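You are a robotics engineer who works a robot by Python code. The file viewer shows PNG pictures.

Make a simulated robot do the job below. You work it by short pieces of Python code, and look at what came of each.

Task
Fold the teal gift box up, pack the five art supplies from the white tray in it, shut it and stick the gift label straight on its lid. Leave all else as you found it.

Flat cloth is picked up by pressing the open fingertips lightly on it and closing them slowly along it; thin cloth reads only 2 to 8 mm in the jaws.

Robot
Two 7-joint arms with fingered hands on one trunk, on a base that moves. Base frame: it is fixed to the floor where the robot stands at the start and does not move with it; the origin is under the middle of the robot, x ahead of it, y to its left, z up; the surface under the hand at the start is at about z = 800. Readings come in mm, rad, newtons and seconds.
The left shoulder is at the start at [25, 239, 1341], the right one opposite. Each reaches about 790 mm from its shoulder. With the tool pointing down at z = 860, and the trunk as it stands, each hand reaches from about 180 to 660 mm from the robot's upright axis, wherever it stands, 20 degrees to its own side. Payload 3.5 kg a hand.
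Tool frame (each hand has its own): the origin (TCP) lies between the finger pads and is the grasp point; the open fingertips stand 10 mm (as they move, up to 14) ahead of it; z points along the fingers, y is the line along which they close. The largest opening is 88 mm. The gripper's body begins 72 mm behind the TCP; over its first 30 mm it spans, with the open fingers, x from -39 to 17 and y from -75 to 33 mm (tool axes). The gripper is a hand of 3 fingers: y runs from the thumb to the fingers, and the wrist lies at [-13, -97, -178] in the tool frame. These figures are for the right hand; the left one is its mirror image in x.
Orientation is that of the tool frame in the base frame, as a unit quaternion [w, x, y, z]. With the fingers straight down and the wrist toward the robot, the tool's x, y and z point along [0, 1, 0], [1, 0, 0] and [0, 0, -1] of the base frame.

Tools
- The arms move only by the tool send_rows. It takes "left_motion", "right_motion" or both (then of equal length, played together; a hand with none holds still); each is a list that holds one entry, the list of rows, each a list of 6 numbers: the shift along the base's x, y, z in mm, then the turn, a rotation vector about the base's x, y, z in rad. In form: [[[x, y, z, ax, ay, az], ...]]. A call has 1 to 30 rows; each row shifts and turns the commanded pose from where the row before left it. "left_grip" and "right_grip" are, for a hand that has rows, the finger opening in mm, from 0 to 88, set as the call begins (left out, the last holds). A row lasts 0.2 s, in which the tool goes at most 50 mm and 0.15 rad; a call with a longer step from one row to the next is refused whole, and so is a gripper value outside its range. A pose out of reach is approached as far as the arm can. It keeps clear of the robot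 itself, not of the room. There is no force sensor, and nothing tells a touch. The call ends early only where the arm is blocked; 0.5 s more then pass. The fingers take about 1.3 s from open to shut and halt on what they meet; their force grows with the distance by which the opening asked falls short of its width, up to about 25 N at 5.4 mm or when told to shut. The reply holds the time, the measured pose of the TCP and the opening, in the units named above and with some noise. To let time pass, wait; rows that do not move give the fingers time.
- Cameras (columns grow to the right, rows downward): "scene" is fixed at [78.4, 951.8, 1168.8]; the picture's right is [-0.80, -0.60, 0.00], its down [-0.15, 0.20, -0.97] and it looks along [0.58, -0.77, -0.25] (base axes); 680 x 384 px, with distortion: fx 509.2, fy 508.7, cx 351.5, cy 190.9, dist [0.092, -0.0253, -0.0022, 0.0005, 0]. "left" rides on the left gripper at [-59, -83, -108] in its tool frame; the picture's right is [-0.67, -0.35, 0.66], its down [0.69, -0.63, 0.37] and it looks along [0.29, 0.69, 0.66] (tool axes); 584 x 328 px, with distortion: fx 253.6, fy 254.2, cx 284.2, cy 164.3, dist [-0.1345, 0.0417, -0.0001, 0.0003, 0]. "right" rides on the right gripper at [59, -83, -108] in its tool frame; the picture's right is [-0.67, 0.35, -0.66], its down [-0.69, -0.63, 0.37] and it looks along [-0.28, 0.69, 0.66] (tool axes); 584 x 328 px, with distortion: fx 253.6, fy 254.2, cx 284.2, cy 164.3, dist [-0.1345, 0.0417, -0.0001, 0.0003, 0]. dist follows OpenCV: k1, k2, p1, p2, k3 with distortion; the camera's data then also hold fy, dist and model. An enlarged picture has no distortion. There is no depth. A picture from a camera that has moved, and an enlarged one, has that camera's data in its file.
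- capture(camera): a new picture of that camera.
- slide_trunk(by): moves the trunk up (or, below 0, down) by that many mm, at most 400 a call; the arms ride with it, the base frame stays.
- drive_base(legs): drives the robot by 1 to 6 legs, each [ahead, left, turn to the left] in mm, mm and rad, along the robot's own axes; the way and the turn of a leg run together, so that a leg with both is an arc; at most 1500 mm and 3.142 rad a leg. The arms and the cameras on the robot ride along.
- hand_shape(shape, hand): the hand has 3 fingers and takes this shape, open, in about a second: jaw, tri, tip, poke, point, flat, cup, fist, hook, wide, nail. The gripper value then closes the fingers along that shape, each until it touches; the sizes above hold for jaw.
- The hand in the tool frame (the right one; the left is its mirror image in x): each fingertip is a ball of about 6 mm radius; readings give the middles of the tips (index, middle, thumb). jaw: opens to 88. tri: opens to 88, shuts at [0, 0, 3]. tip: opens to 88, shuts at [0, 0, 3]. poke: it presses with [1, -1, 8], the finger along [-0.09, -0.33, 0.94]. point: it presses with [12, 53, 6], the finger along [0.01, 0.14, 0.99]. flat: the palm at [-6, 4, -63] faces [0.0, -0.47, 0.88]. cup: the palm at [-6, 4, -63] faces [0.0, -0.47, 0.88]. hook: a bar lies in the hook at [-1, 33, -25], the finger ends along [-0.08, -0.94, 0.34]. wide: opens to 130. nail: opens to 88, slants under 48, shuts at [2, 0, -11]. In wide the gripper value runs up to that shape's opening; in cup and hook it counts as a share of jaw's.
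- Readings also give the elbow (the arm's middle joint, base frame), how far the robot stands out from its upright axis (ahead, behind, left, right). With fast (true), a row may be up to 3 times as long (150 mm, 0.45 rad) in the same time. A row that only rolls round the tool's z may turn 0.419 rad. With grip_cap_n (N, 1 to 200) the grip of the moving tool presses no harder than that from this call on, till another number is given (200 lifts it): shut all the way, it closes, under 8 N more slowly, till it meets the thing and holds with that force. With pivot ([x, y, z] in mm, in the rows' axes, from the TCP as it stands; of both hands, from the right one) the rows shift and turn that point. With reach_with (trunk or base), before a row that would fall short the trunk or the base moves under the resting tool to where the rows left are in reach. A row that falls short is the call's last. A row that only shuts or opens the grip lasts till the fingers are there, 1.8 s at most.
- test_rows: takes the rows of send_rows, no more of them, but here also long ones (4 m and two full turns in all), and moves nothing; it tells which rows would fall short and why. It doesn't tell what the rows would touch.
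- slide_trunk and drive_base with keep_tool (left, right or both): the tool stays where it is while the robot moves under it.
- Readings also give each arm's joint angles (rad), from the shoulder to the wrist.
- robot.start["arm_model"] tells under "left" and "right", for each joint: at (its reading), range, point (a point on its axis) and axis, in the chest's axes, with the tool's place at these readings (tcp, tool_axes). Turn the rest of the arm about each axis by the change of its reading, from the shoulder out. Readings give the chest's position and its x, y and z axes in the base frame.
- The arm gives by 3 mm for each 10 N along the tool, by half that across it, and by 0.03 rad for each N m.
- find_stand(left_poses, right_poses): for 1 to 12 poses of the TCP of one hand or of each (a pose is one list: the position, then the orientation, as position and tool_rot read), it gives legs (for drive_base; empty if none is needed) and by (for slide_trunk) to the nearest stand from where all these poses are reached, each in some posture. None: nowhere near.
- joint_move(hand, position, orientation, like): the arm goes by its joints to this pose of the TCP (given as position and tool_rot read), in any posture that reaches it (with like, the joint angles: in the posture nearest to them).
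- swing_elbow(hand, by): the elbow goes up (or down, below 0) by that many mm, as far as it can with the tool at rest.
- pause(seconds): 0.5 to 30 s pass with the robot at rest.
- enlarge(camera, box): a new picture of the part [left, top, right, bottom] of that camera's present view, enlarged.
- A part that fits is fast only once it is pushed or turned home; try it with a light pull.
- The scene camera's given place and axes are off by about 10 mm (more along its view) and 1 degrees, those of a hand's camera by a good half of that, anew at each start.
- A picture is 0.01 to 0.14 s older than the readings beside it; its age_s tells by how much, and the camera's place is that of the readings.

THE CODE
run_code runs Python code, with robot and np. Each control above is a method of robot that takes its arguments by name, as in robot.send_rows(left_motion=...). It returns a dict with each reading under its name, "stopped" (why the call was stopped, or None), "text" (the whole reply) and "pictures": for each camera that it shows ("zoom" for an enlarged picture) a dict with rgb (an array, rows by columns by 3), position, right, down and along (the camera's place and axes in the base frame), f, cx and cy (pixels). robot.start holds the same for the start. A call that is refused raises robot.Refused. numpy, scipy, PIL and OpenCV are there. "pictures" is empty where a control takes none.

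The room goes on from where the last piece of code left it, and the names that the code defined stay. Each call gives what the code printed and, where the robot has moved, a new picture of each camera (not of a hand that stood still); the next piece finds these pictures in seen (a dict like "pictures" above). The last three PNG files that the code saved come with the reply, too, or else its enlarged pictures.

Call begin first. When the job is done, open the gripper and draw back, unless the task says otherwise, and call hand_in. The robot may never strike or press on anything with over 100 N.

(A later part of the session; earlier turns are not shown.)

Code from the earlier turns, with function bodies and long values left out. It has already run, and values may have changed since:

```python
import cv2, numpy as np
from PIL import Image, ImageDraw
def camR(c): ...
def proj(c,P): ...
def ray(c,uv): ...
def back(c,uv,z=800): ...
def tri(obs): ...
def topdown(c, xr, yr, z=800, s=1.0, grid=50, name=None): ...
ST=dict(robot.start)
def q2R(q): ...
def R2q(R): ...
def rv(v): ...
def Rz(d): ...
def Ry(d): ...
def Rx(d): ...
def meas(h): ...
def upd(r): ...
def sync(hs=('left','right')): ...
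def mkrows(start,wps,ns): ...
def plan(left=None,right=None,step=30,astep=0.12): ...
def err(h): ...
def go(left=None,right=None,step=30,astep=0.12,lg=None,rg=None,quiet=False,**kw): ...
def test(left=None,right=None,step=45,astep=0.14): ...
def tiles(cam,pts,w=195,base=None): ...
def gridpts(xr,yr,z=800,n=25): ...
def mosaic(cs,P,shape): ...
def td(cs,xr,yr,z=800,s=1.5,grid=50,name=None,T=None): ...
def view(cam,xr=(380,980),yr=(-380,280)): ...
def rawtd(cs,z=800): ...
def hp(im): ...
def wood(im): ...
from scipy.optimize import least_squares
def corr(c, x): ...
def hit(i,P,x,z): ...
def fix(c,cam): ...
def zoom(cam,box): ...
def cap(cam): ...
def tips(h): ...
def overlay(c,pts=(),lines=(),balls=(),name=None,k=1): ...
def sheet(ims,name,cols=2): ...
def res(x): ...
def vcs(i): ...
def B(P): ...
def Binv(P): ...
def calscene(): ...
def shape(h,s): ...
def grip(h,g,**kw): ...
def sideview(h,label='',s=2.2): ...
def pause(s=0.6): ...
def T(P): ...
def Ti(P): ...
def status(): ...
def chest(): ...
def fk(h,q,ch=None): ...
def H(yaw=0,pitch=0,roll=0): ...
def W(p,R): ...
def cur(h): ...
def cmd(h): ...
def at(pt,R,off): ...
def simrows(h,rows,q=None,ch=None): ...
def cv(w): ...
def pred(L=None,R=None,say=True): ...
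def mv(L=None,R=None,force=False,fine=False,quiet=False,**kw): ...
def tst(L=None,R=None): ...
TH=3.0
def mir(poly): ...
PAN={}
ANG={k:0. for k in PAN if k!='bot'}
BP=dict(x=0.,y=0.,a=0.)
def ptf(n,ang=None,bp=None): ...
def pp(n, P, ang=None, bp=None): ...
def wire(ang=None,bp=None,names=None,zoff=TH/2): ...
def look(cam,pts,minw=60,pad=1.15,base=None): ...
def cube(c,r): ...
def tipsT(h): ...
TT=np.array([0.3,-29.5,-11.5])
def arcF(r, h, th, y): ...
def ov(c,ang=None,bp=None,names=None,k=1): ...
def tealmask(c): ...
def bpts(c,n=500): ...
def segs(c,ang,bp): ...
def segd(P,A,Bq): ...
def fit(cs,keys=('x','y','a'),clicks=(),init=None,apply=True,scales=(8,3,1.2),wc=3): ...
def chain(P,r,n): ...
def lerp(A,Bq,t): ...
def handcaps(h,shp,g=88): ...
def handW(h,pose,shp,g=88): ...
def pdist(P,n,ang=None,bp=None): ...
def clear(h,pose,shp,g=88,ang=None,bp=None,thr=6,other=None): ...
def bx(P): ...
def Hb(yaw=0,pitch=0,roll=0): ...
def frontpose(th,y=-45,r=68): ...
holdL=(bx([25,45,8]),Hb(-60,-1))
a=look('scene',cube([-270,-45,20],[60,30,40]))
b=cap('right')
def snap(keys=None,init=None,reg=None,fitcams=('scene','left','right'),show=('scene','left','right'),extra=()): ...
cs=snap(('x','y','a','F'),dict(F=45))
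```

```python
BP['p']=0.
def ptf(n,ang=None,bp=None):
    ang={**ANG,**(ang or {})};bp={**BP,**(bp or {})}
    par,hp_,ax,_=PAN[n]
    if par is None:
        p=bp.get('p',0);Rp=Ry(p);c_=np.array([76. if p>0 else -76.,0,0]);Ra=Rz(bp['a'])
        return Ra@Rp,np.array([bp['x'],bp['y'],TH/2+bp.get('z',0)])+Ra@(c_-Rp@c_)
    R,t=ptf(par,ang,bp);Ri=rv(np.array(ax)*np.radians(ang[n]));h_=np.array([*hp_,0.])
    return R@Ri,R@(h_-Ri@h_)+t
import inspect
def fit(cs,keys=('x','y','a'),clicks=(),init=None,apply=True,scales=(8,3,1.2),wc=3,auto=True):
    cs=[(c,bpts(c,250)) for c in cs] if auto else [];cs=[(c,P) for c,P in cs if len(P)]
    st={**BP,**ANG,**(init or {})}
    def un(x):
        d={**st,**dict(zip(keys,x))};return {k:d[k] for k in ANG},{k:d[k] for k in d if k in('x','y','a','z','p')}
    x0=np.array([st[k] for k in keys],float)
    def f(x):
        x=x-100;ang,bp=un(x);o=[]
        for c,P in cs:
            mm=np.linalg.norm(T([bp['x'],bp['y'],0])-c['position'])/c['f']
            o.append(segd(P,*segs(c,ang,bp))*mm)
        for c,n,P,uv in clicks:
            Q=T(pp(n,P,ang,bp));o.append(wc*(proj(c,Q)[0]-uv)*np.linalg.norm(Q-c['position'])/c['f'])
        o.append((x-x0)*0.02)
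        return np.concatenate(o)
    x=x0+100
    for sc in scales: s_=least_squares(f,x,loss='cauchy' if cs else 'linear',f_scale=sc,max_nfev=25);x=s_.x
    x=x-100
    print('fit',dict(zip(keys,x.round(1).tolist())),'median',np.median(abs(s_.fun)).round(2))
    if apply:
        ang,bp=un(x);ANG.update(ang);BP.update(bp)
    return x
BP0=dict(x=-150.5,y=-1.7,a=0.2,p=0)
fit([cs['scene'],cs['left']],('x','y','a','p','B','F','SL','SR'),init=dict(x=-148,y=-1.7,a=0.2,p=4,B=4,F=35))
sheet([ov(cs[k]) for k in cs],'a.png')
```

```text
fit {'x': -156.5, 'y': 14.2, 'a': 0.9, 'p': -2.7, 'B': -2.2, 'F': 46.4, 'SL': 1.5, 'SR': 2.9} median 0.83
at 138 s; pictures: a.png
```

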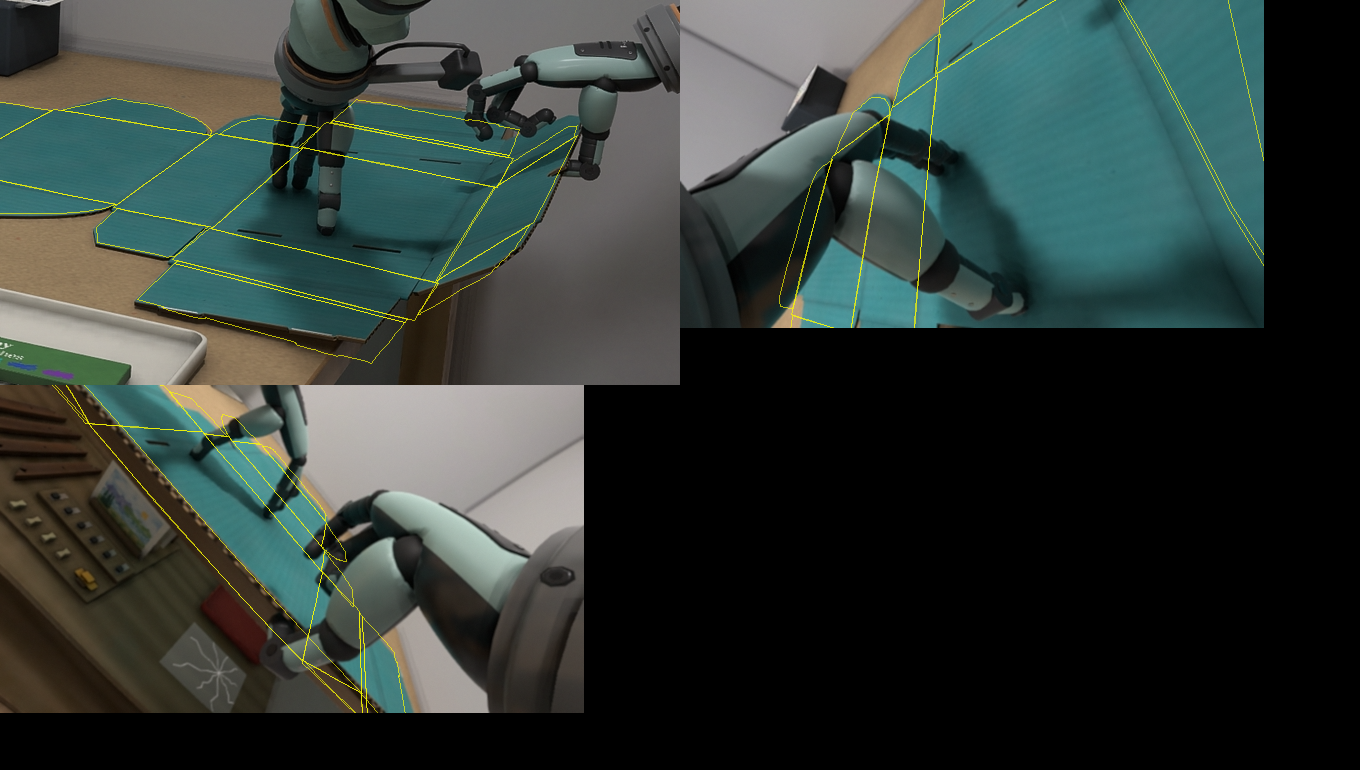

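```python
c=cs['scene'];BP.update(BP0);ANG.update({k:0. for k in ANG})
fit([],('x','y','a','p','F'),init=dict(F=40,p=3),clicks=[(c,'IL',(70.5,269,1.5),(136,303)),(c,'IL',(-70.5,269,1.5),(365,337)),(c,'eFL',(-133,183.5,1.5),(498,266)),(c,'eFL',(-83,183.5,1.5),(423,292)),(c,'bot',(-56,109,1.5),(400,251)),(c,'bot',(56,109,1.5),(238,231)),(c,'bot',(-56,-109,1.5),(460,162))])
ANG['B']=BP['p']
sheet([ov(cs[k]) for k in cs],'a.png')
```

```text
fit {'x': -148.1, 'y': -1.8, 'a': 1.3, 'p': 4.3, 'F': 23.5} median 0.95
at 138 s; pictures: a.png
```

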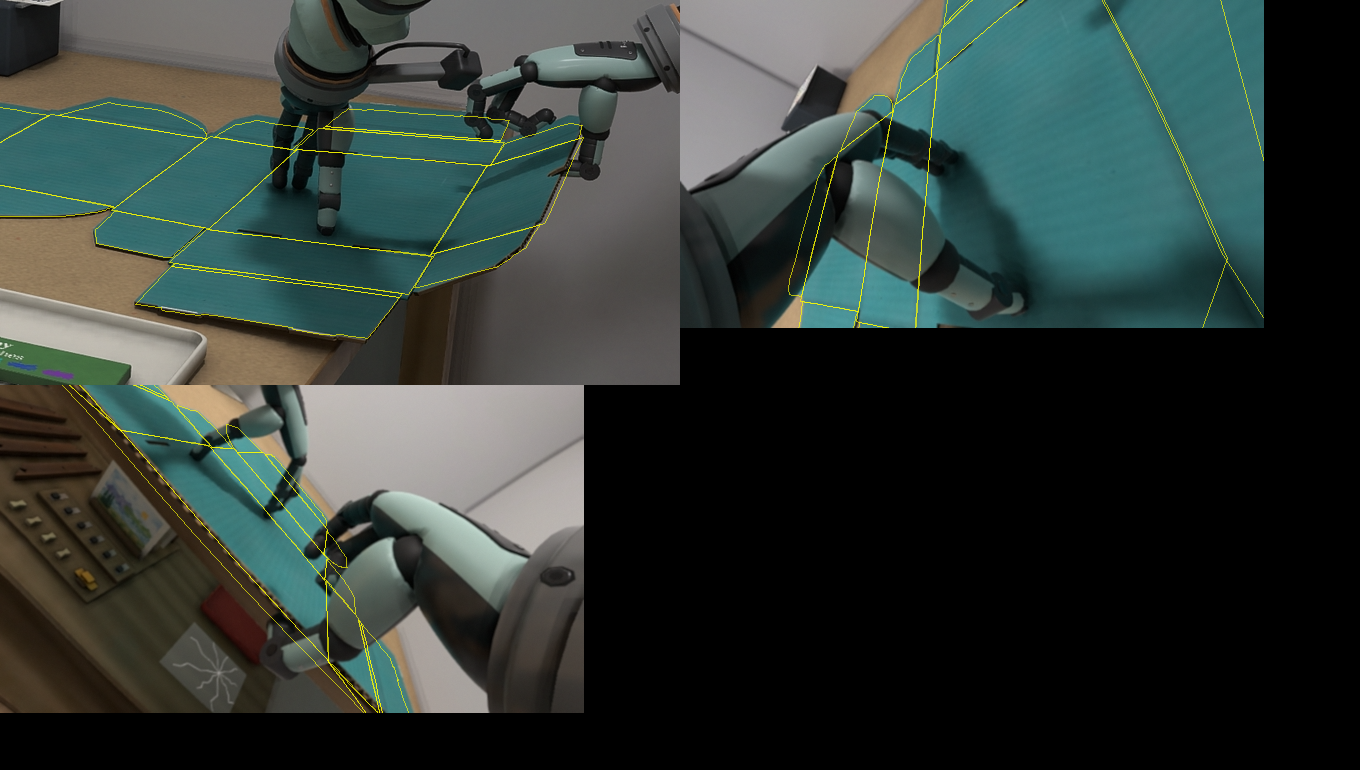

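```python
BP.update(BP0);ANG.update({k:0. for k in ANG})
mv(L=(holdL[0]+[0,0,-2],None))
mv(R=[frontpose(t,r=66) for t in range(50,81,5)],step=8)
cs=snap(init=dict(F=78))
print(ST['left_fingertips'],ST['right_fingertips'])
```

```text
left [-124.8   46.6   12.3] err [0.9 3.2 6.3] [ 0.6  0.3 -0.4] w 79.5 elb [-316.  340.  320.]
right [-214.7  -42.7   61.6] err [-0.5 -1.   0.3] [ 0.1 -0.3  0.2] w 44.8 elb [-618. -183.  187.]
[[-4.6, 48.7, 1.9], [9.3, 49.8, 3.3], [-0.7, -48.5, 0.7]] [[-0.6, 28.3, -11.1], [-7.1, -2.6, -39.5], [-0.3, -29.3, -11.0]]
at 142 s; pictures: scene, right, a.png
```

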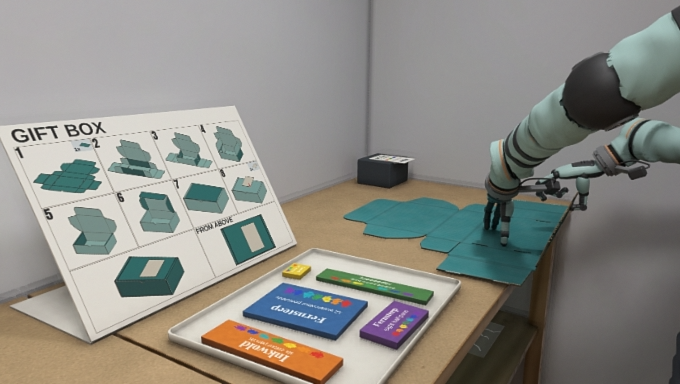

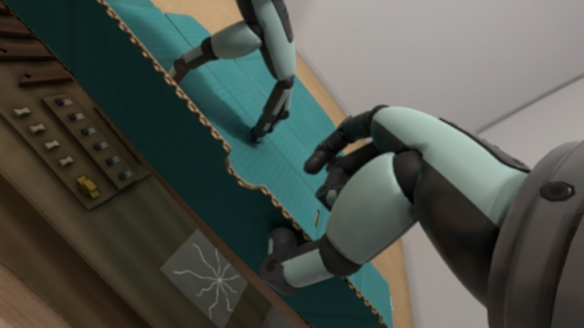

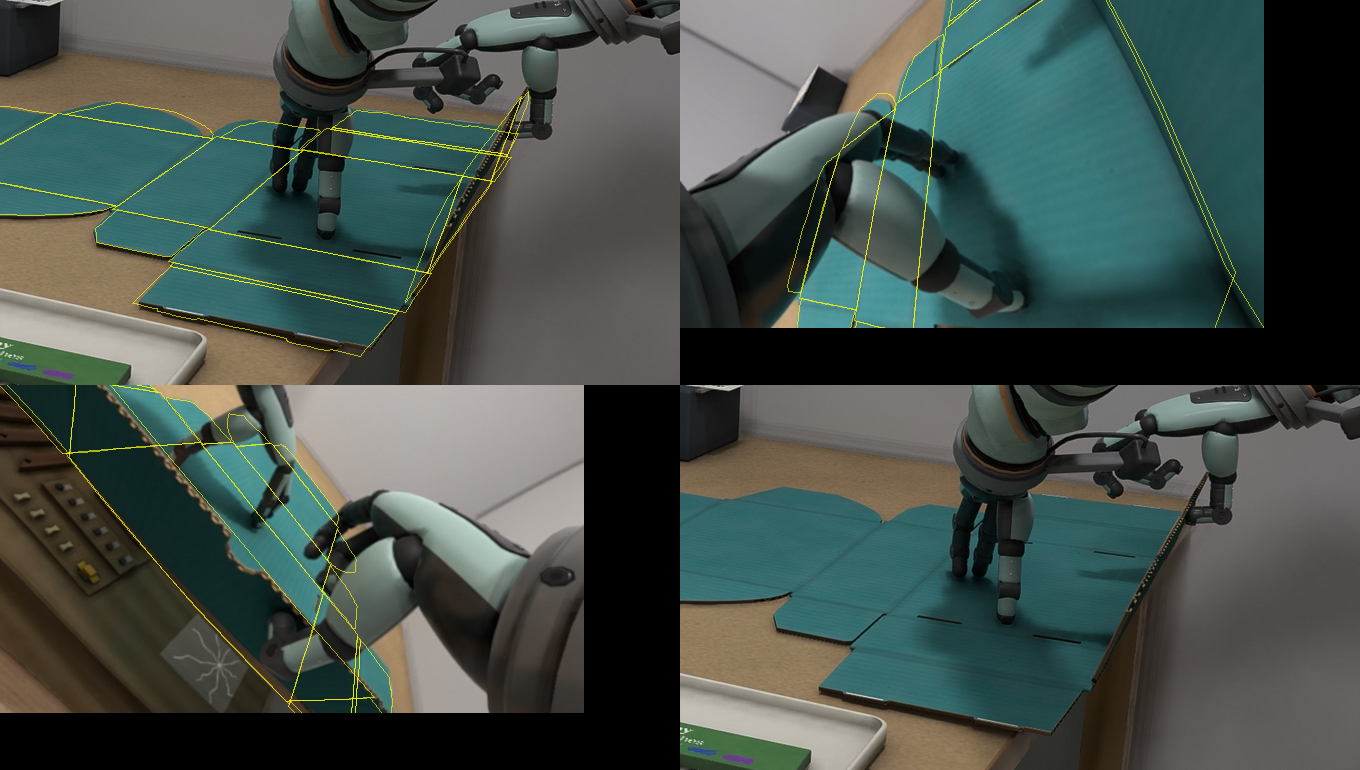

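```python
mv(R=[frontpose(t,r=66) for t in range(85,111,5)],step=8)
cs1=snap(init=dict(F=108));i1=ov(cs1['scene'])
fit([cs1['scene'],cs1['left']],('x','y','a','F'),apply=False,scales=(3,1.2))
BP.update(BP0)
mv(R=[frontpose(t,r=66) for t in range(105,44,-10)],step=8)
cs=snap(init=dict(F=75),extra=[i1])
```

```text
right [-181.9  -42.7   59.3] err [-1.2 -0.9  1.7] [ 0.5 -0.1  0.1] w 44.9 elb [-559. -177.  185.]
fit {'x': -141.6, 'y': -6.1, 'a': 3.5, 'F': 98.8} median 0.93
right [-247.1  -41.5   43.2] err [0.  0.3 0.4] [-0.   0.2 -0. ] w 44.9 elb [-663. -189.  198.]
at 151 s; pictures: scene, right, a.png
```

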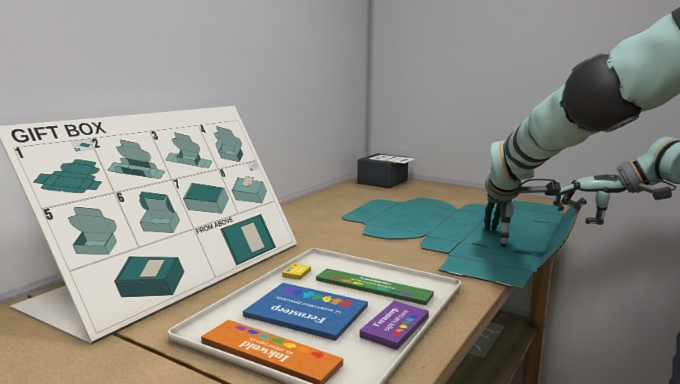

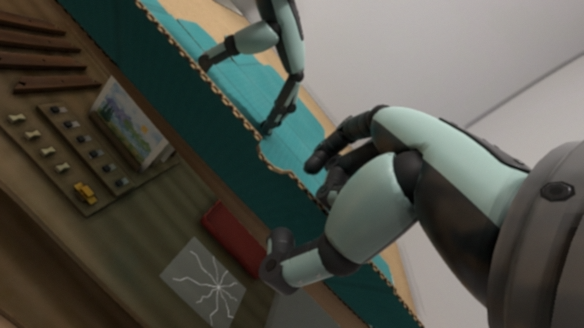

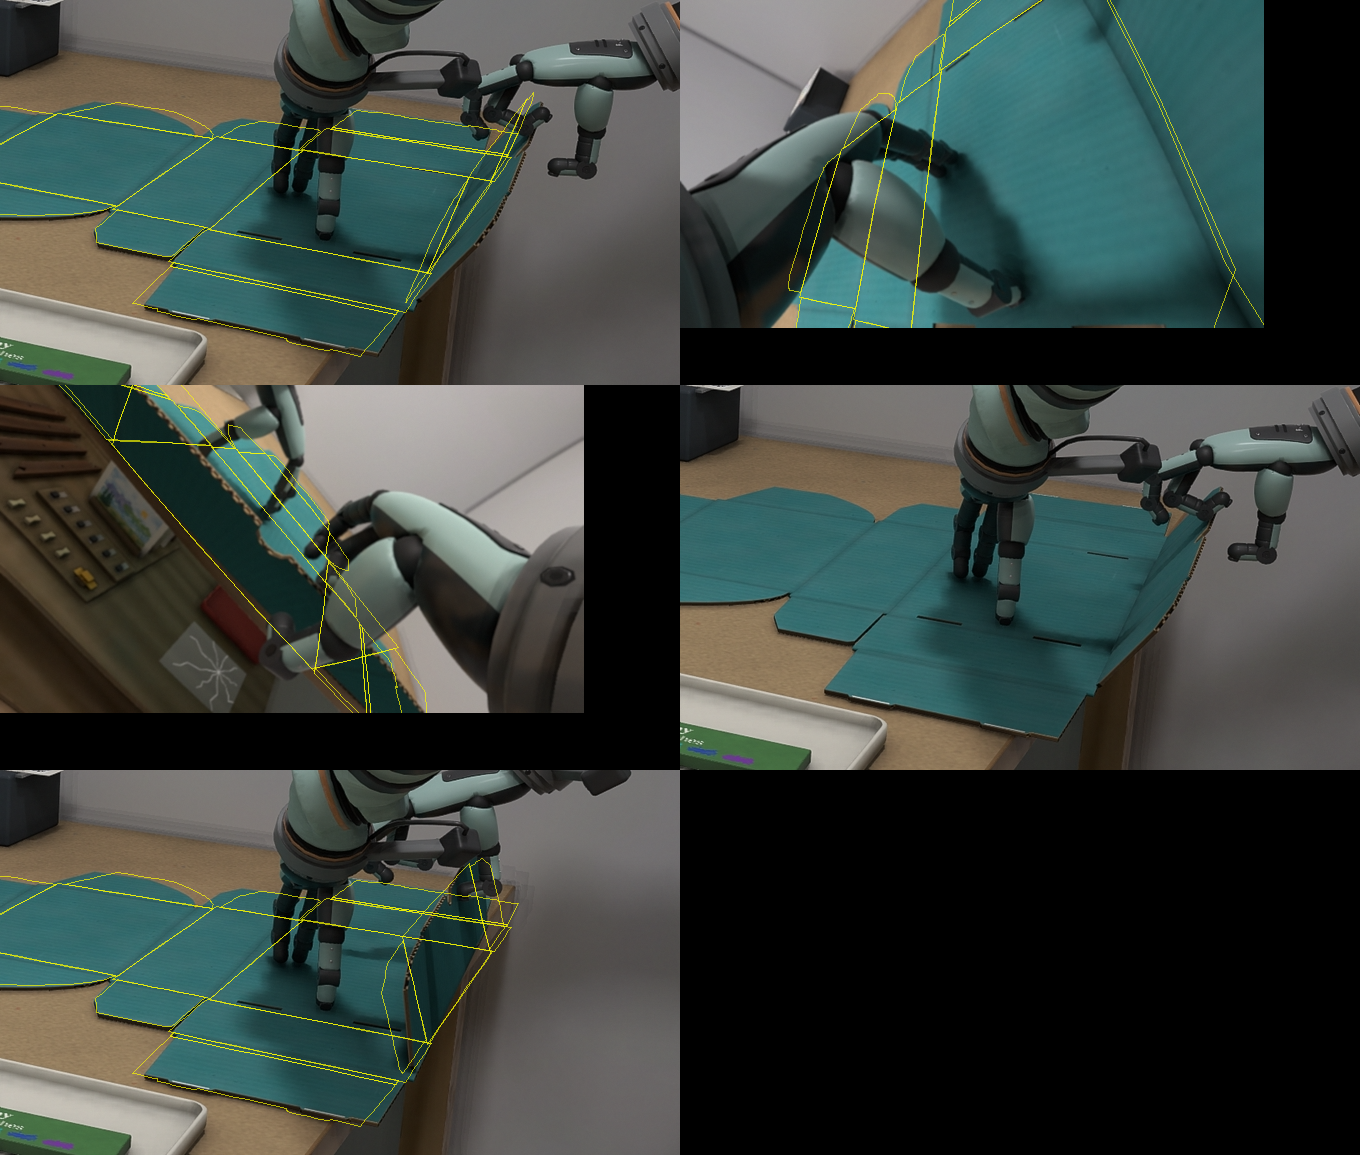

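```python
mv(R=(cmd('right')[0]+[0,0,70],Hb(10,-5)),step=10)
cs=snap(('x','y','a','F'),dict(x=-146,y=-6,a=3.5,F=60))
```

```text
right [-246.6  -41.7  113.4] err [0.5 0.1 0.6] [-0.  -0.2  0.2] w 44.9 elb [-602. -180.  183.]
fit {'x': -141.8, 'y': -15.5, 'a': 3.7, 'F': 64.7} median 1.73
at 155 s; pictures: scene, right, a.png
```

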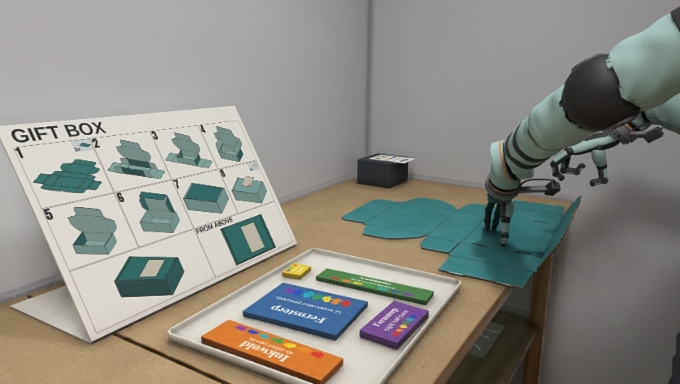

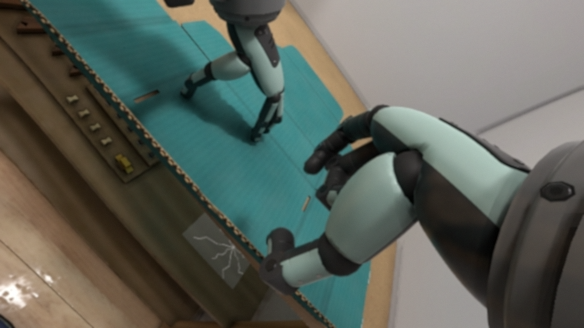

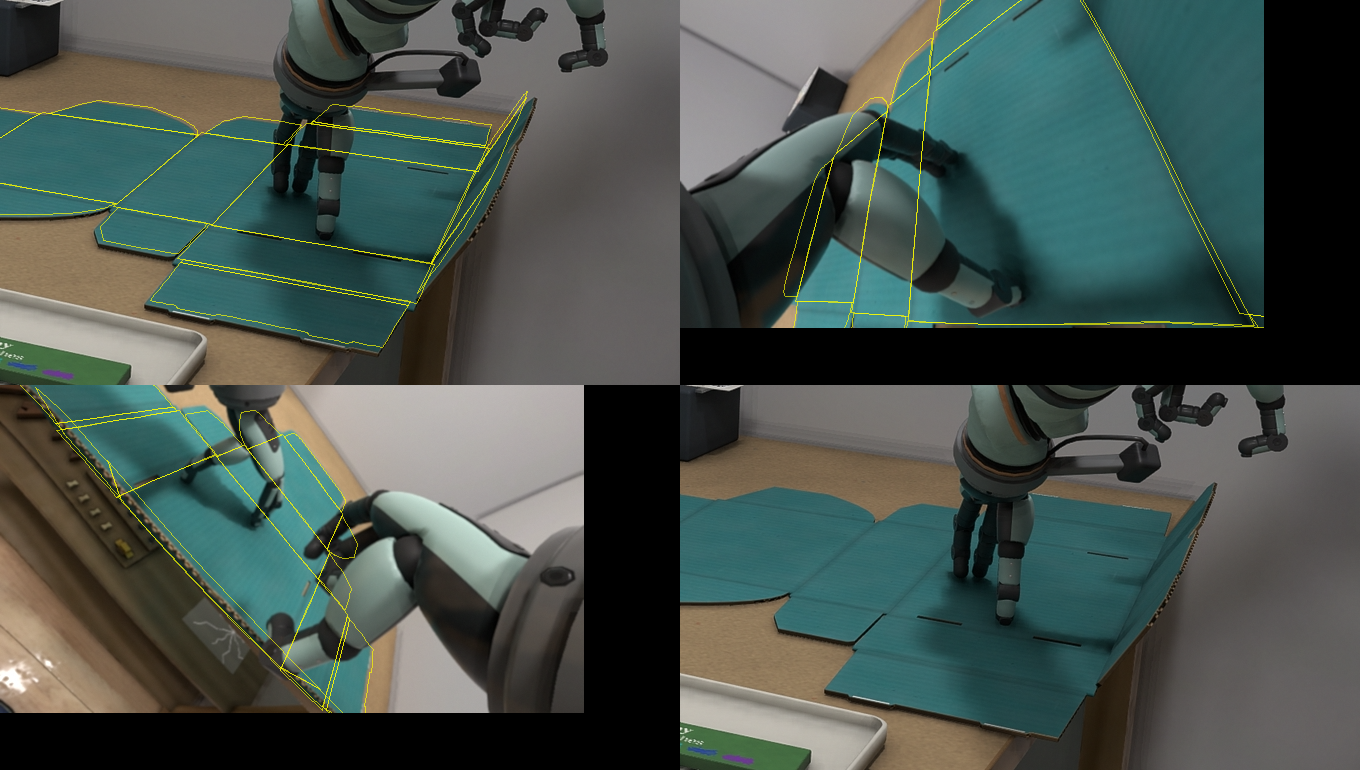

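```python
def sil(c,ang,bp):
    A=[];Bq=[];cp=Ti(c['position']);Hh,Ww=c['rgb'].shape[:2];m=np.zeros((Hh,Ww),np.uint8);polys=[]
    for n in PAN:
        R,t=ptf(n,ang,bp);poly=np.array(PAN[n][3],float)
        side=np.sign((cp-(R@np.r_[poly[0],0]+t))@R[:,2])
        P=np.c_[poly,np.full(len(poly),side*TH/2)]@R.T+t;Q=np.roll(P,-1,0)
        f=np.linspace(0,1,7)
        a=(P[:,None]+(Q-P)[:,None]*f[None,:-1,None]).reshape(-1,3);A.append(a);Bq.append(np.roll(a,-1,0));polys.append(len(a))
    return proj(c,T(np.concatenate(A))),proj(c,T(np.concatenate(Bq))),polys
def silsel(c,ang,bp):
    A,Bq,polys=sil(c,ang,bp);Hh,Ww=c['rgb'].shape[:2];m=np.zeros((Hh+200,Ww+200),np.uint8);i=0
    for n in polys:
        a=A[i:i+n];i+=n;a=a[np.isfinite(a[:,0])]
        if len(a)>2: cv2.fillPoly(m,[np.clip(a+100,-5000,5000).round().astype(np.int32)],1)
    m=cv2.morphologyEx(m,cv2.MORPH_CLOSE,np.ones((5,5),np.uint8));d=cv2.distanceTransform(m,cv2.DIST_L2,3)
    M_=(A+Bq)/2+100;k=np.isfinite(M_[:,0]);k[k]=(M_[k,0]>0)&(M_[k,1]>0)&(M_[k,0]<Ww+199)&(M_[k,1]<Hh+199)
    k[k]=d[M_[k,1].round().astype(int),M_[k,0].round().astype(int)]<2.5
    return k
def fit(cs,keys=('x','y','a'),clicks=(),init=None,apply=True,scales=(10,5,2.5,1.2),wc=3,auto=True):
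    cs=[(c,bpts(c,250)) for c in cs] if auto else [];cs=[(c,P) for c,P in cs if len(P)]
    st={**BP,**ANG,**(init or {})}
    def un(x):
        d={**st,**dict(zip(keys,x))};return {k:d[k] for k in ANG},{k:d[k] for k in d if k in('x','y','a','z','p')}
    x0=np.array([st[k] for k in keys],float)
    def f(x):
        x=x-100;ang,bp=un(x);o=[]
        for (c,P),k in zip(cs,sel):
            if not k.any(): continue
            mm=np.linalg.norm(T([bp['x'],bp['y'],0])-c['position'])/c['f'];A,Bq,_=sil(c,ang,bp)
            o.append(segd(P,np.nan_to_num(A[k],nan=1e4),np.nan_to_num(Bq[k],nan=1e4))*mm)
        for c,n,P,uv in clicks:
            Q=T(pp(n,P,ang,bp));o.append(wc*(proj(c,Q)[0]-uv)*np.linalg.norm(Q-c['position'])/c['f'])
        o.append((x-x0)*0.02)
        return np.concatenate(o)
    x=x0+100
    for sc in (scales if cs else (1,)):
        sel=[silsel(c,*un(x-100)) for c,P in cs]
        s_=least_squares(f,x,loss='cauchy' if cs else 'linear',f_scale=sc,max_nfev=12 if cs else 50);x=s_.x
    x=x-100
    print('fit',dict(zip(keys,x.round(1).tolist())),'median',np.median(abs(s_.fun)).round(2))
    if apply:
        ang,bp=un(x);ANG.update(ang);BP.update(bp)
    return x
fit(list(cs.values()),('x','y','a','F'),init=dict(x=-146,y=-6,a=3.5,F=60))
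sheet([ov(cs[k]) for k in cs],'a.png')
shape('right','point');pause(1);print(ST['right_fingertips'])
```

```text
fit {'x': -133.6, 'y': -3.5, 'a': 3.5, 'F': 56.1} median 2.75
[[12.1, 52.1, -0.5], [-7.8, -6.2, -48.3], [14.1, 25.9, -23.5]]
at 159 s; pictures: scene, right, a.png
```

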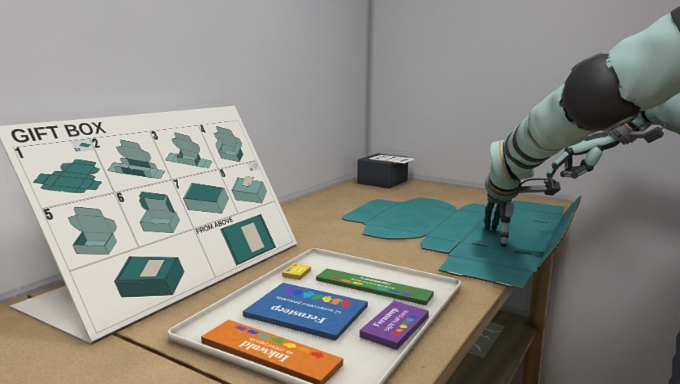

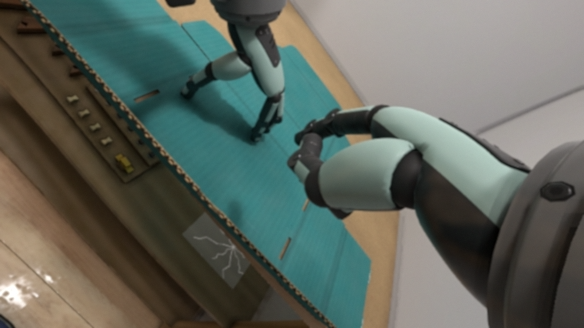

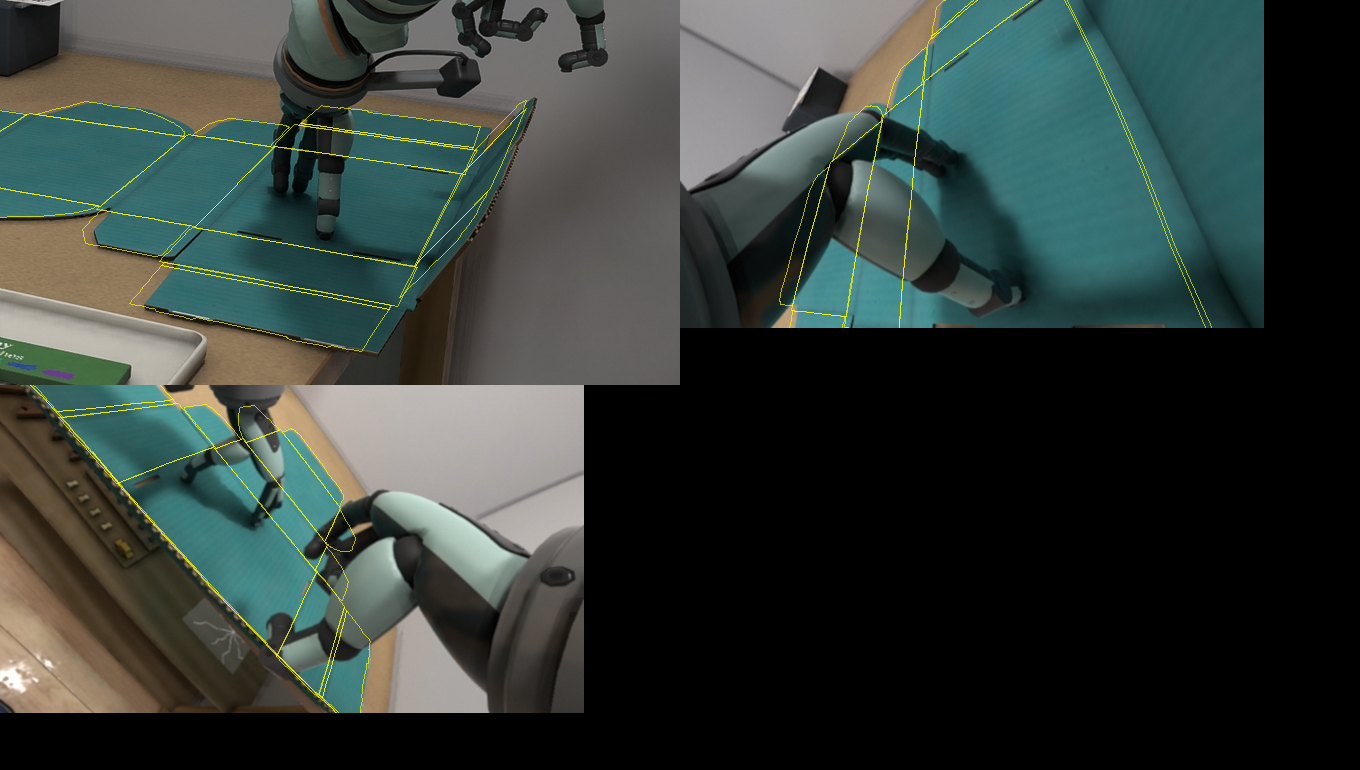

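```python
ims=[]
for k in cs:
    c=cs[k];I=Image.fromarray(c['rgb']).convert('RGB');D=ImageDraw.Draw(I)
    A,Bq,_=sil(c,ANG,BP);s_=silsel(c,ANG,BP)
    for a,b in zip(A[s_],Bq[s_]): D.line([tuple(a),tuple(b)],fill='yellow')
    for u,v in bpts(c,250): D.ellipse([u-1,v-1,u+1,v+1],fill='red')
    ims.append(I)
sheet(ims,'a.png')
```

```text
at 159 s; pictures: a.png
```

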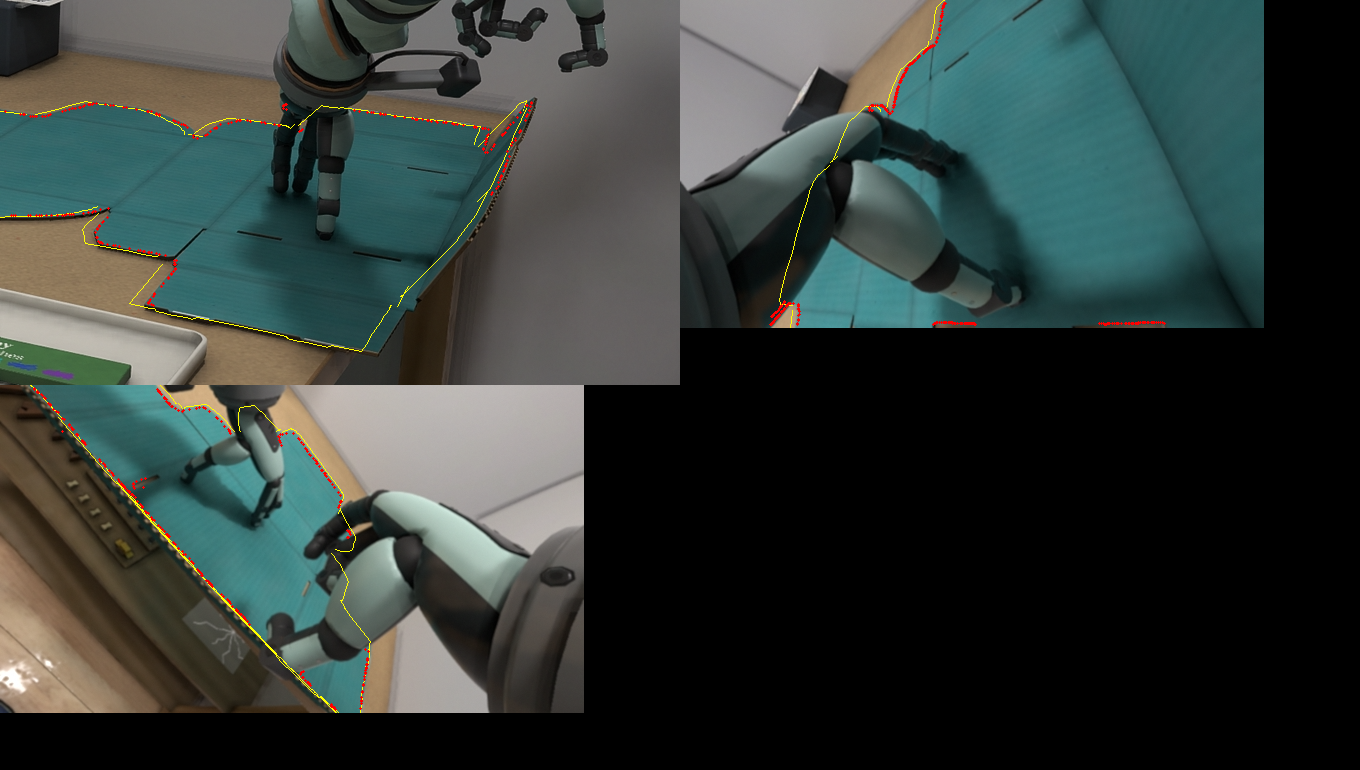

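```python
c=cs['scene']
fit([],('x','y','a','F'),clicks=[(c,'IL',(70.5,269,1.5),(146,305)),(c,'IL',(-70.5,269,1.5),(379,350)),(c,'IR',(-70.5,-269,1.5),(489,128)),(c,'eFR',(-133,-183.5,1.5),(532,98)),(c,'bot',(-56,109,1.5),(400,259)),(c,'bot',(56,109,1.5),(238,232)),(c,'bot',(-56,-109,1.5),(447,173))])
PT=np.array([12,53,-0.5])
def ptip(h): return PT*[-1 if h=='left' else 1,1,1]
holdL=(bx([42,45,7]),Hb(-70,-1))
def fp2(th,y=-15,r=62): return at(pp('F',[-76-r,y,-7.5],{'F':th}),Hb(15,np.interp(th,[55,100,150],[-25,-15,10])),PT)
for th in(55,70,90,110,130,150,160): print(th,fp2(th)[0].round(),clear('right',fp2(th),'point',0,{'F':th},other=handW('left',holdL,'jaw')),'|',clear('left',holdL,'jaw',88,{'F':th}))
pred(L=holdL);pred(R=[fp2(t) for t in (50,90,130,150)])
sheet([ov(cs[k]) for k in cs],'a.png')
```

```text
fit {'x': -141.9, 'y': -8.7, 'a': 3.7, 'F': 58.0} median 1.78
55 [-300.  -58.   25.] index-F:-3 | index-bot:-3 middle-B:3 middle-bot:-3 thumb-bot:-4 thumb-table:-1
70 [-288.  -57.   37.] index-F:-2 | index-bot:-3 middle-B:3 middle-bot:-3 thumb-bot:-4 thumb-table:-1
90 [-268.  -57.   47.] index-F:-2 | index-bot:-3 middle-B:3 middle-bot:-3 thumb-bot:-4 thumb-table:-1
110 [-248.  -56.   53.] index-F:-1 | index-bot:-3 middle-B:3 middle-bot:-3 thumb-bot:-4 thumb-table:-1
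130 [-229.  -55.   53.] index-F:-1 | index-bot:-3 middle-B:3 middle-bot:-3 thumb-bot:-4 thumb-table:-1
150 [-213.  -53.   48.] index-F:-1 | index-bot:-3 middle-B:3 middle-bot:-3 thumb-bot:-4 thumb-table:-1
160 [-207.  -53.   38.] index-F:-1 | index-bot:-3 middle-B:3 middle-bot:-3 thumb-bot:-4 thumb-table:-1
pred left elbow end [-321.  310.  323.] min y 310.0 min z 323.0 q [ 1.04  0.09 -1.35  0.69  1.73 -0.61 -0.45] short 0.0 
pred right elbow end [-516. -233.  208.] min y -256.0 min z 192.0 q [ 0.16  0.43 -0.45  1.88  0.79 -1.58  0.73] short 0.0
at 159 s; pictures: a.png
```

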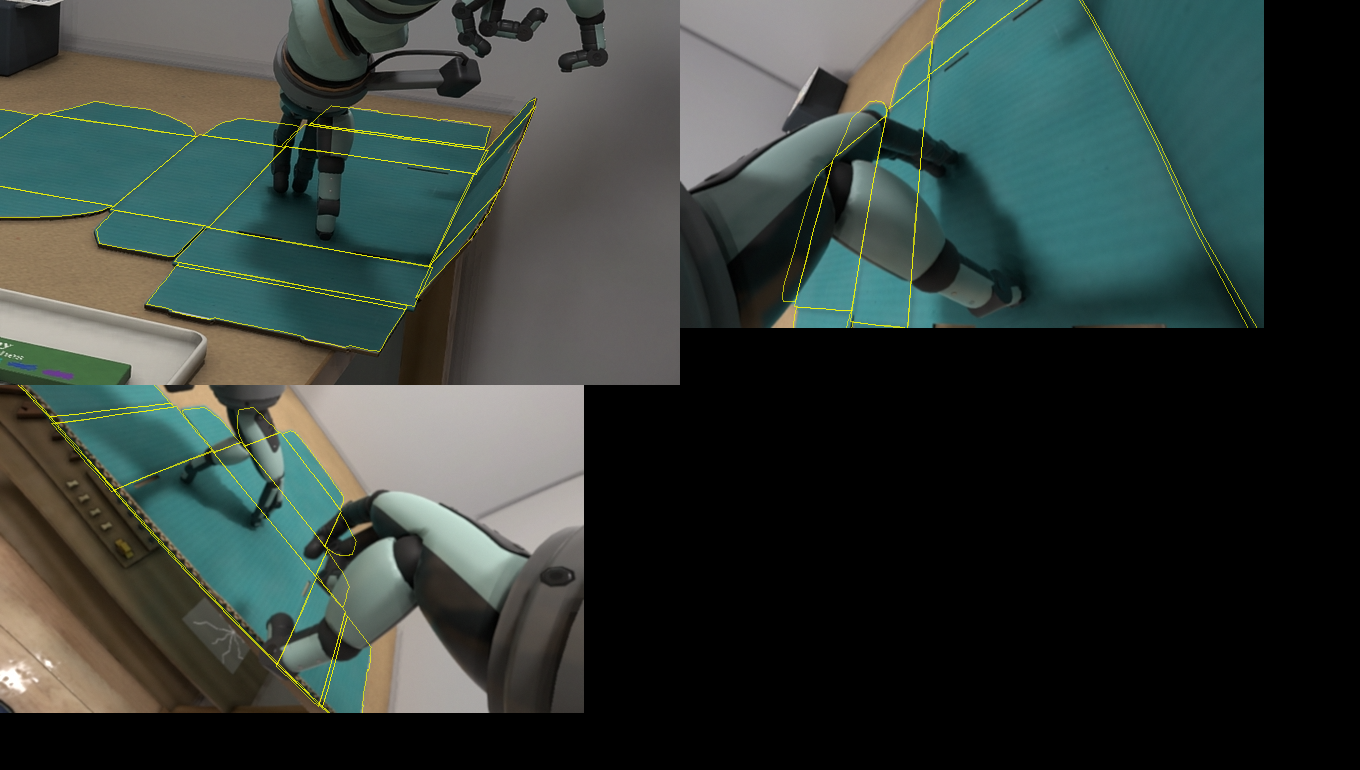

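```python
fp=lambda t:fp2(t,y=22)
for th in(55,110,130,150): print(th,clear('right',fp(th),'point',0,{'F':th},other=handW('left',holdL,'jaw')))
mv(L=(cmd('left')[0]+[0,0,16],None),step=8);sync()
upd(robot.swing_elbow(hand='right',by=-30));sync()
mv(L=(holdL[0]+[0,0,14],holdL[1]),R=[(fp(40)[0]+[0,-20,80],fp(40)[1]),fp(40)],fine=True)
mv(L=holdL,step=4)
mv(R=[fp(t) for t in range(50,121,5)],step=8)
cs=snap(init=dict(F=116))
```

```text
55 index-F:-3
110 index-F:-1
130 index-F:-1
150 index-F:-1
left [-125.3   46.2   23.3] err [0.4 2.8 1.3] [-0.1  0.3 -0.3] w 87.6 elb [-316.  350.  329.]
left [-103.9   36.4   19.2] err [-1.1 -2.4 -1.8] [-0.2 -0.   0.1] w 83.1 elb [-316.  314.  324.]
right [-314.4  -22.    13. ] err [-1.6 -0.4  0.2] [-0.3  0.4 -0.2] w 80.5 elb [-717. -196.  219.]
left [-102.6   36.3    9.2] err [ 0.3 -2.6  2.2] [-0.3 -0.3  0.1] w 82.6 elb [-324.  308.  316.]
right [-244.7  -19.5   53.4] err [-3.9 -1.2 -0.4] [-0.3  0.1  0.4] w 80.5 elb [-596. -204.  191.]
at 170 s; pictures: scene, right, left, a.png
```

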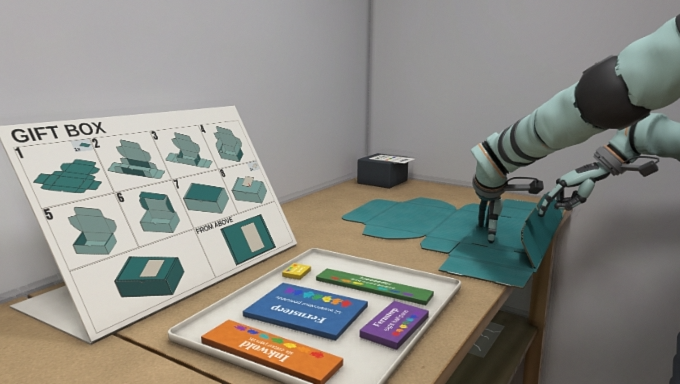

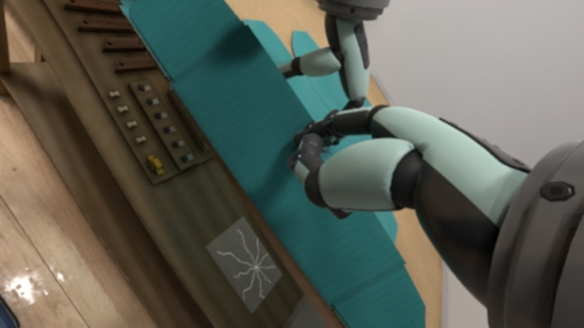

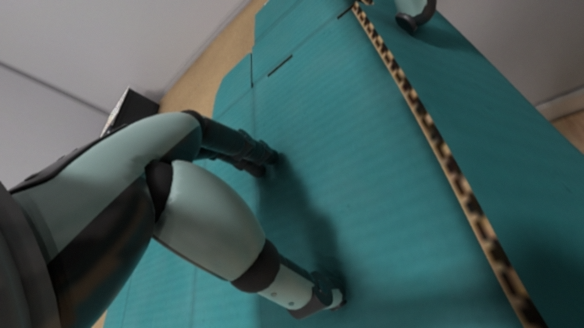

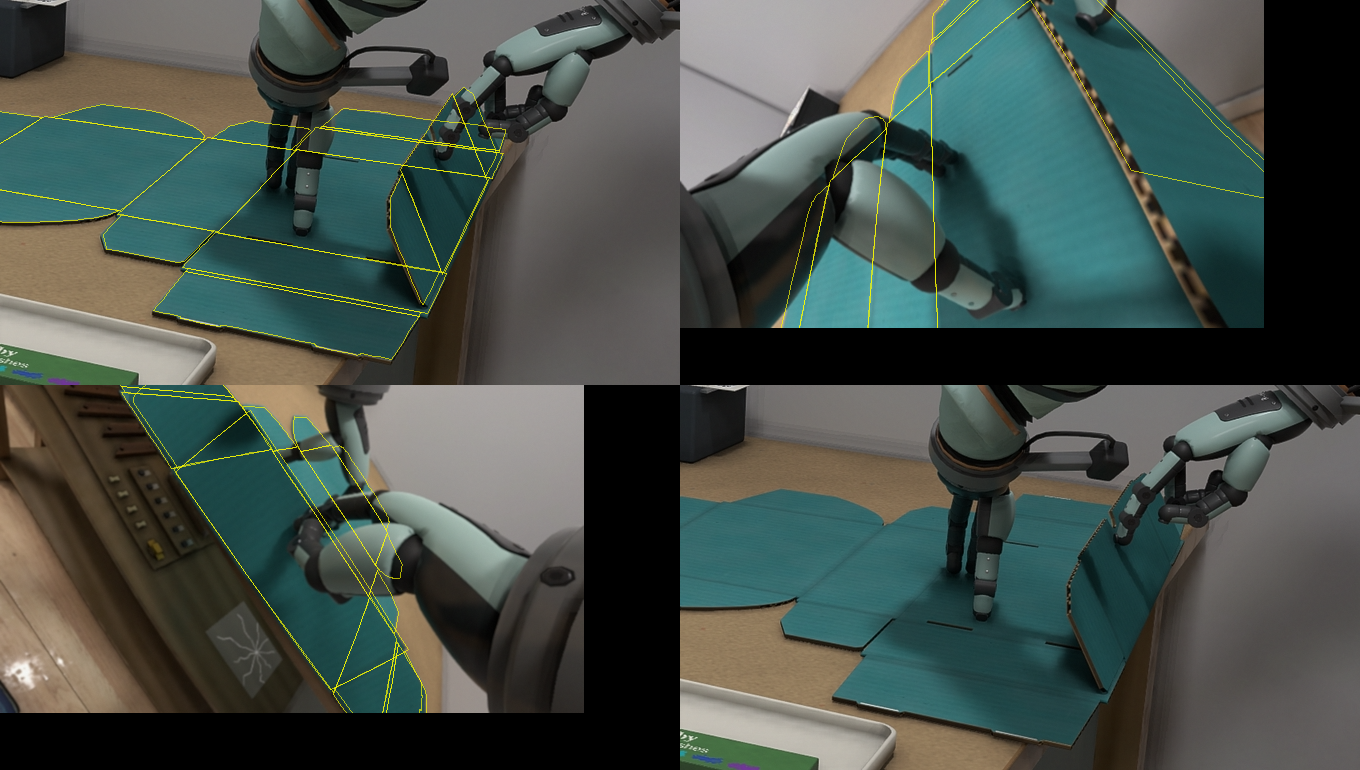

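```python
mv(R=[fp(t) for t in (125,130,135,140,143)],step=8)
def multi(c,key,vals,names,k=1,pts=None):
    I=Image.fromarray(c['rgb']).convert('RGB');D=ImageDraw.Draw(I)
    for v in vals:
        for n,P in pts:
            u=proj(c,T(pp(n,P,{key:v})))[0]
            if np.isfinite(u[0]): D.ellipse([u[0]-1.5,u[1]-1.5,u[0]+1.5,u[1]+1.5],fill='red');D.text((u[0]+3,u[1]-10),str(v),fill='yellow')
    return I
reg=bx(cube([-50,150,40],[70,40,45]))
i1=multi(look('scene',reg),'F',range(70,161,10),None,pts=[('eFL',(-133,183.5,0))])
mv(R=[fp(t) for t in range(135,69,-10)],step=10)
pause(1)
i2=multi(look('scene',reg),'F',range(70,161,10),None,pts=[('eFL',(-133,183.5,0))])
sheet([i1,i2],'a.png')
```

```text
right [-224.3  -15.8   52.4] err [-4.   1.2  2.1] [ 0.4 -0.4  0.6] w 80.5 elb [-546. -181.  190.]
right [-287.   -20.3   40. ] err [-1.6  0.  -0.4] [-0.1  0.1  0.2] w 0.2 elb [-681. -212.  209.]
at 178 s; pictures: scene, right, a.png
```

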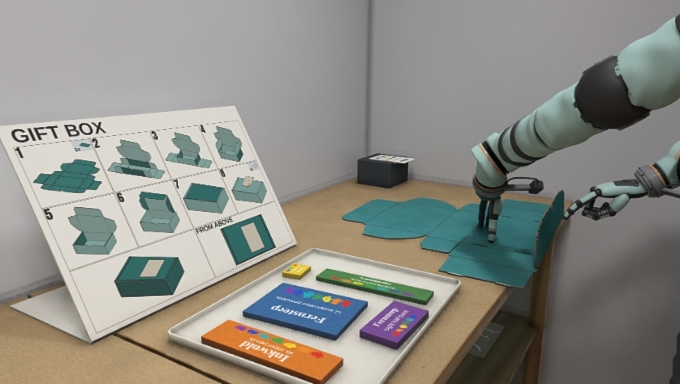

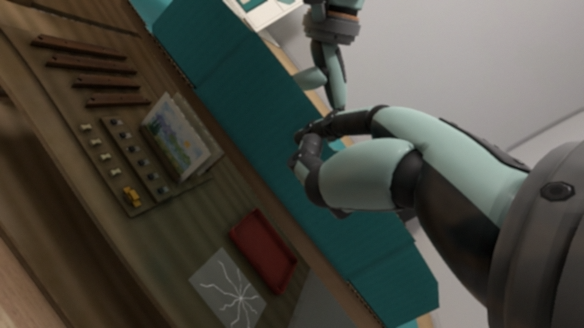

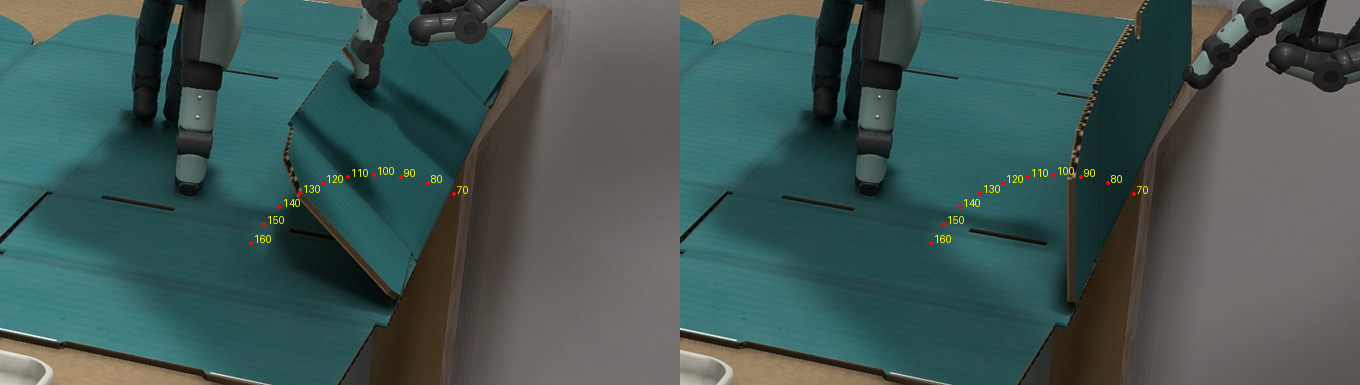

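```python
ANG['F']=92
JT=np.array([0,-50.,1]);JF=np.array([-2,49.5,2.5])
def earF(side,ph,l=52,r=45,yaw=0,pitch=-15):
    s_=1 if side=='L' else -1
    return at(pp('eF'+side,[-76-r,s_*(112.5+l),-8],{'eF'+side:ph,'F':91}),Hb(yaw,pitch),JT)
for ph in(-10,0,30,60,90,110,128): print(ph,earF('R',ph)[0].round(),clear('right',earF('R',ph),'jaw',88,{'eFR':max(ph,0)},other=handW('left',holdL,'jaw')))
p=earF('R',-12)
mv(R=(cmd('right')[0]+[0,0,90],Hb(5,-10)));shape('right','jaw');sync('right')
upd(robot.swing_elbow(hand='right',by=-30));sync('right')
pred(R=[(p[0]+[0,0,70],p[1]),p]+[earF('R',t) for t in(0,30,60,90,128)])
```

```text
-10 [-176. -174.   61.] 
0 [-167. -175.   61.] thumb-eFR:1
30 [-140. -170.   60.] thumb-eFR:1
60 [-119. -153.   60.] thumb-eFR:0
90 [-109. -127.   59.] thumb-eFR:-0
110 [-111. -109.   59.] thumb-eFR:-1
128 [-118.  -94.   60.] thumb-eFR:-2
right [-285.6  -20.6  132.2] err [-0.2 -0.3  1.8] [-0.2  0.2  0.2] w 0.2 elb [-655. -161.  189.]
pred right elbow end [-538. -180.  189.] min y -254.0 min z 189.0 q [ 0.09  0.22 -0.2   1.72  0.29 -0.99  0.51] short 0.0
at 183 s; pictures: scene, right
```

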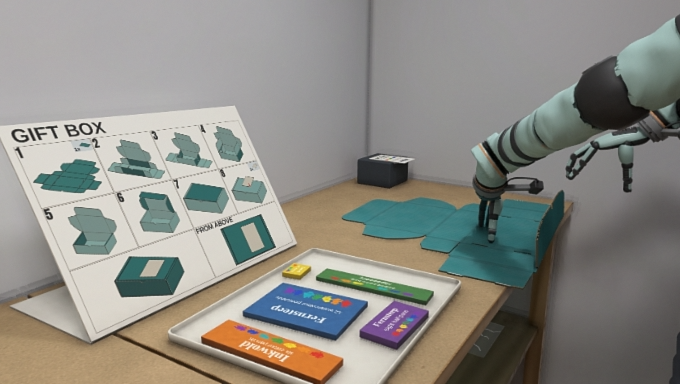

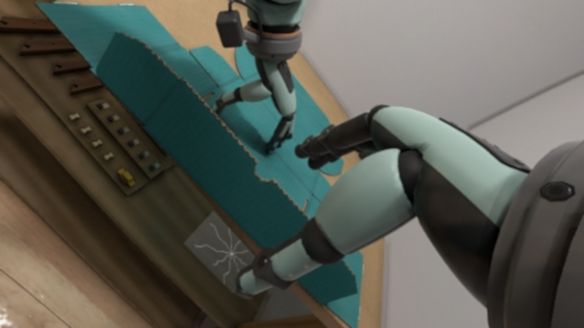

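```python
mv(R=[(p[0]+[0,0,70],p[1]),p],fine=True)
mv(R=[earF('R',t) for t in range(0,91,10)],step=10)
cs=snap(init=dict(eFR=88),reg=bx(cube([-30,-100,40],[90,100,45])))
```

```text
right [-177.1 -173.7   61.3] err [ 0.3 -0.7  0.6] [-0.1  0.2 -0.3] w 82.1 elb [-596. -253.  208.]
right [-113.5 -132.6   60.5] err [-4.  -5.2  1. ] [-0.9  0.9  0.9] w 87.0 elb [-526. -223.  200.]
at 190 s; pictures: scene, right, left, a.png
```

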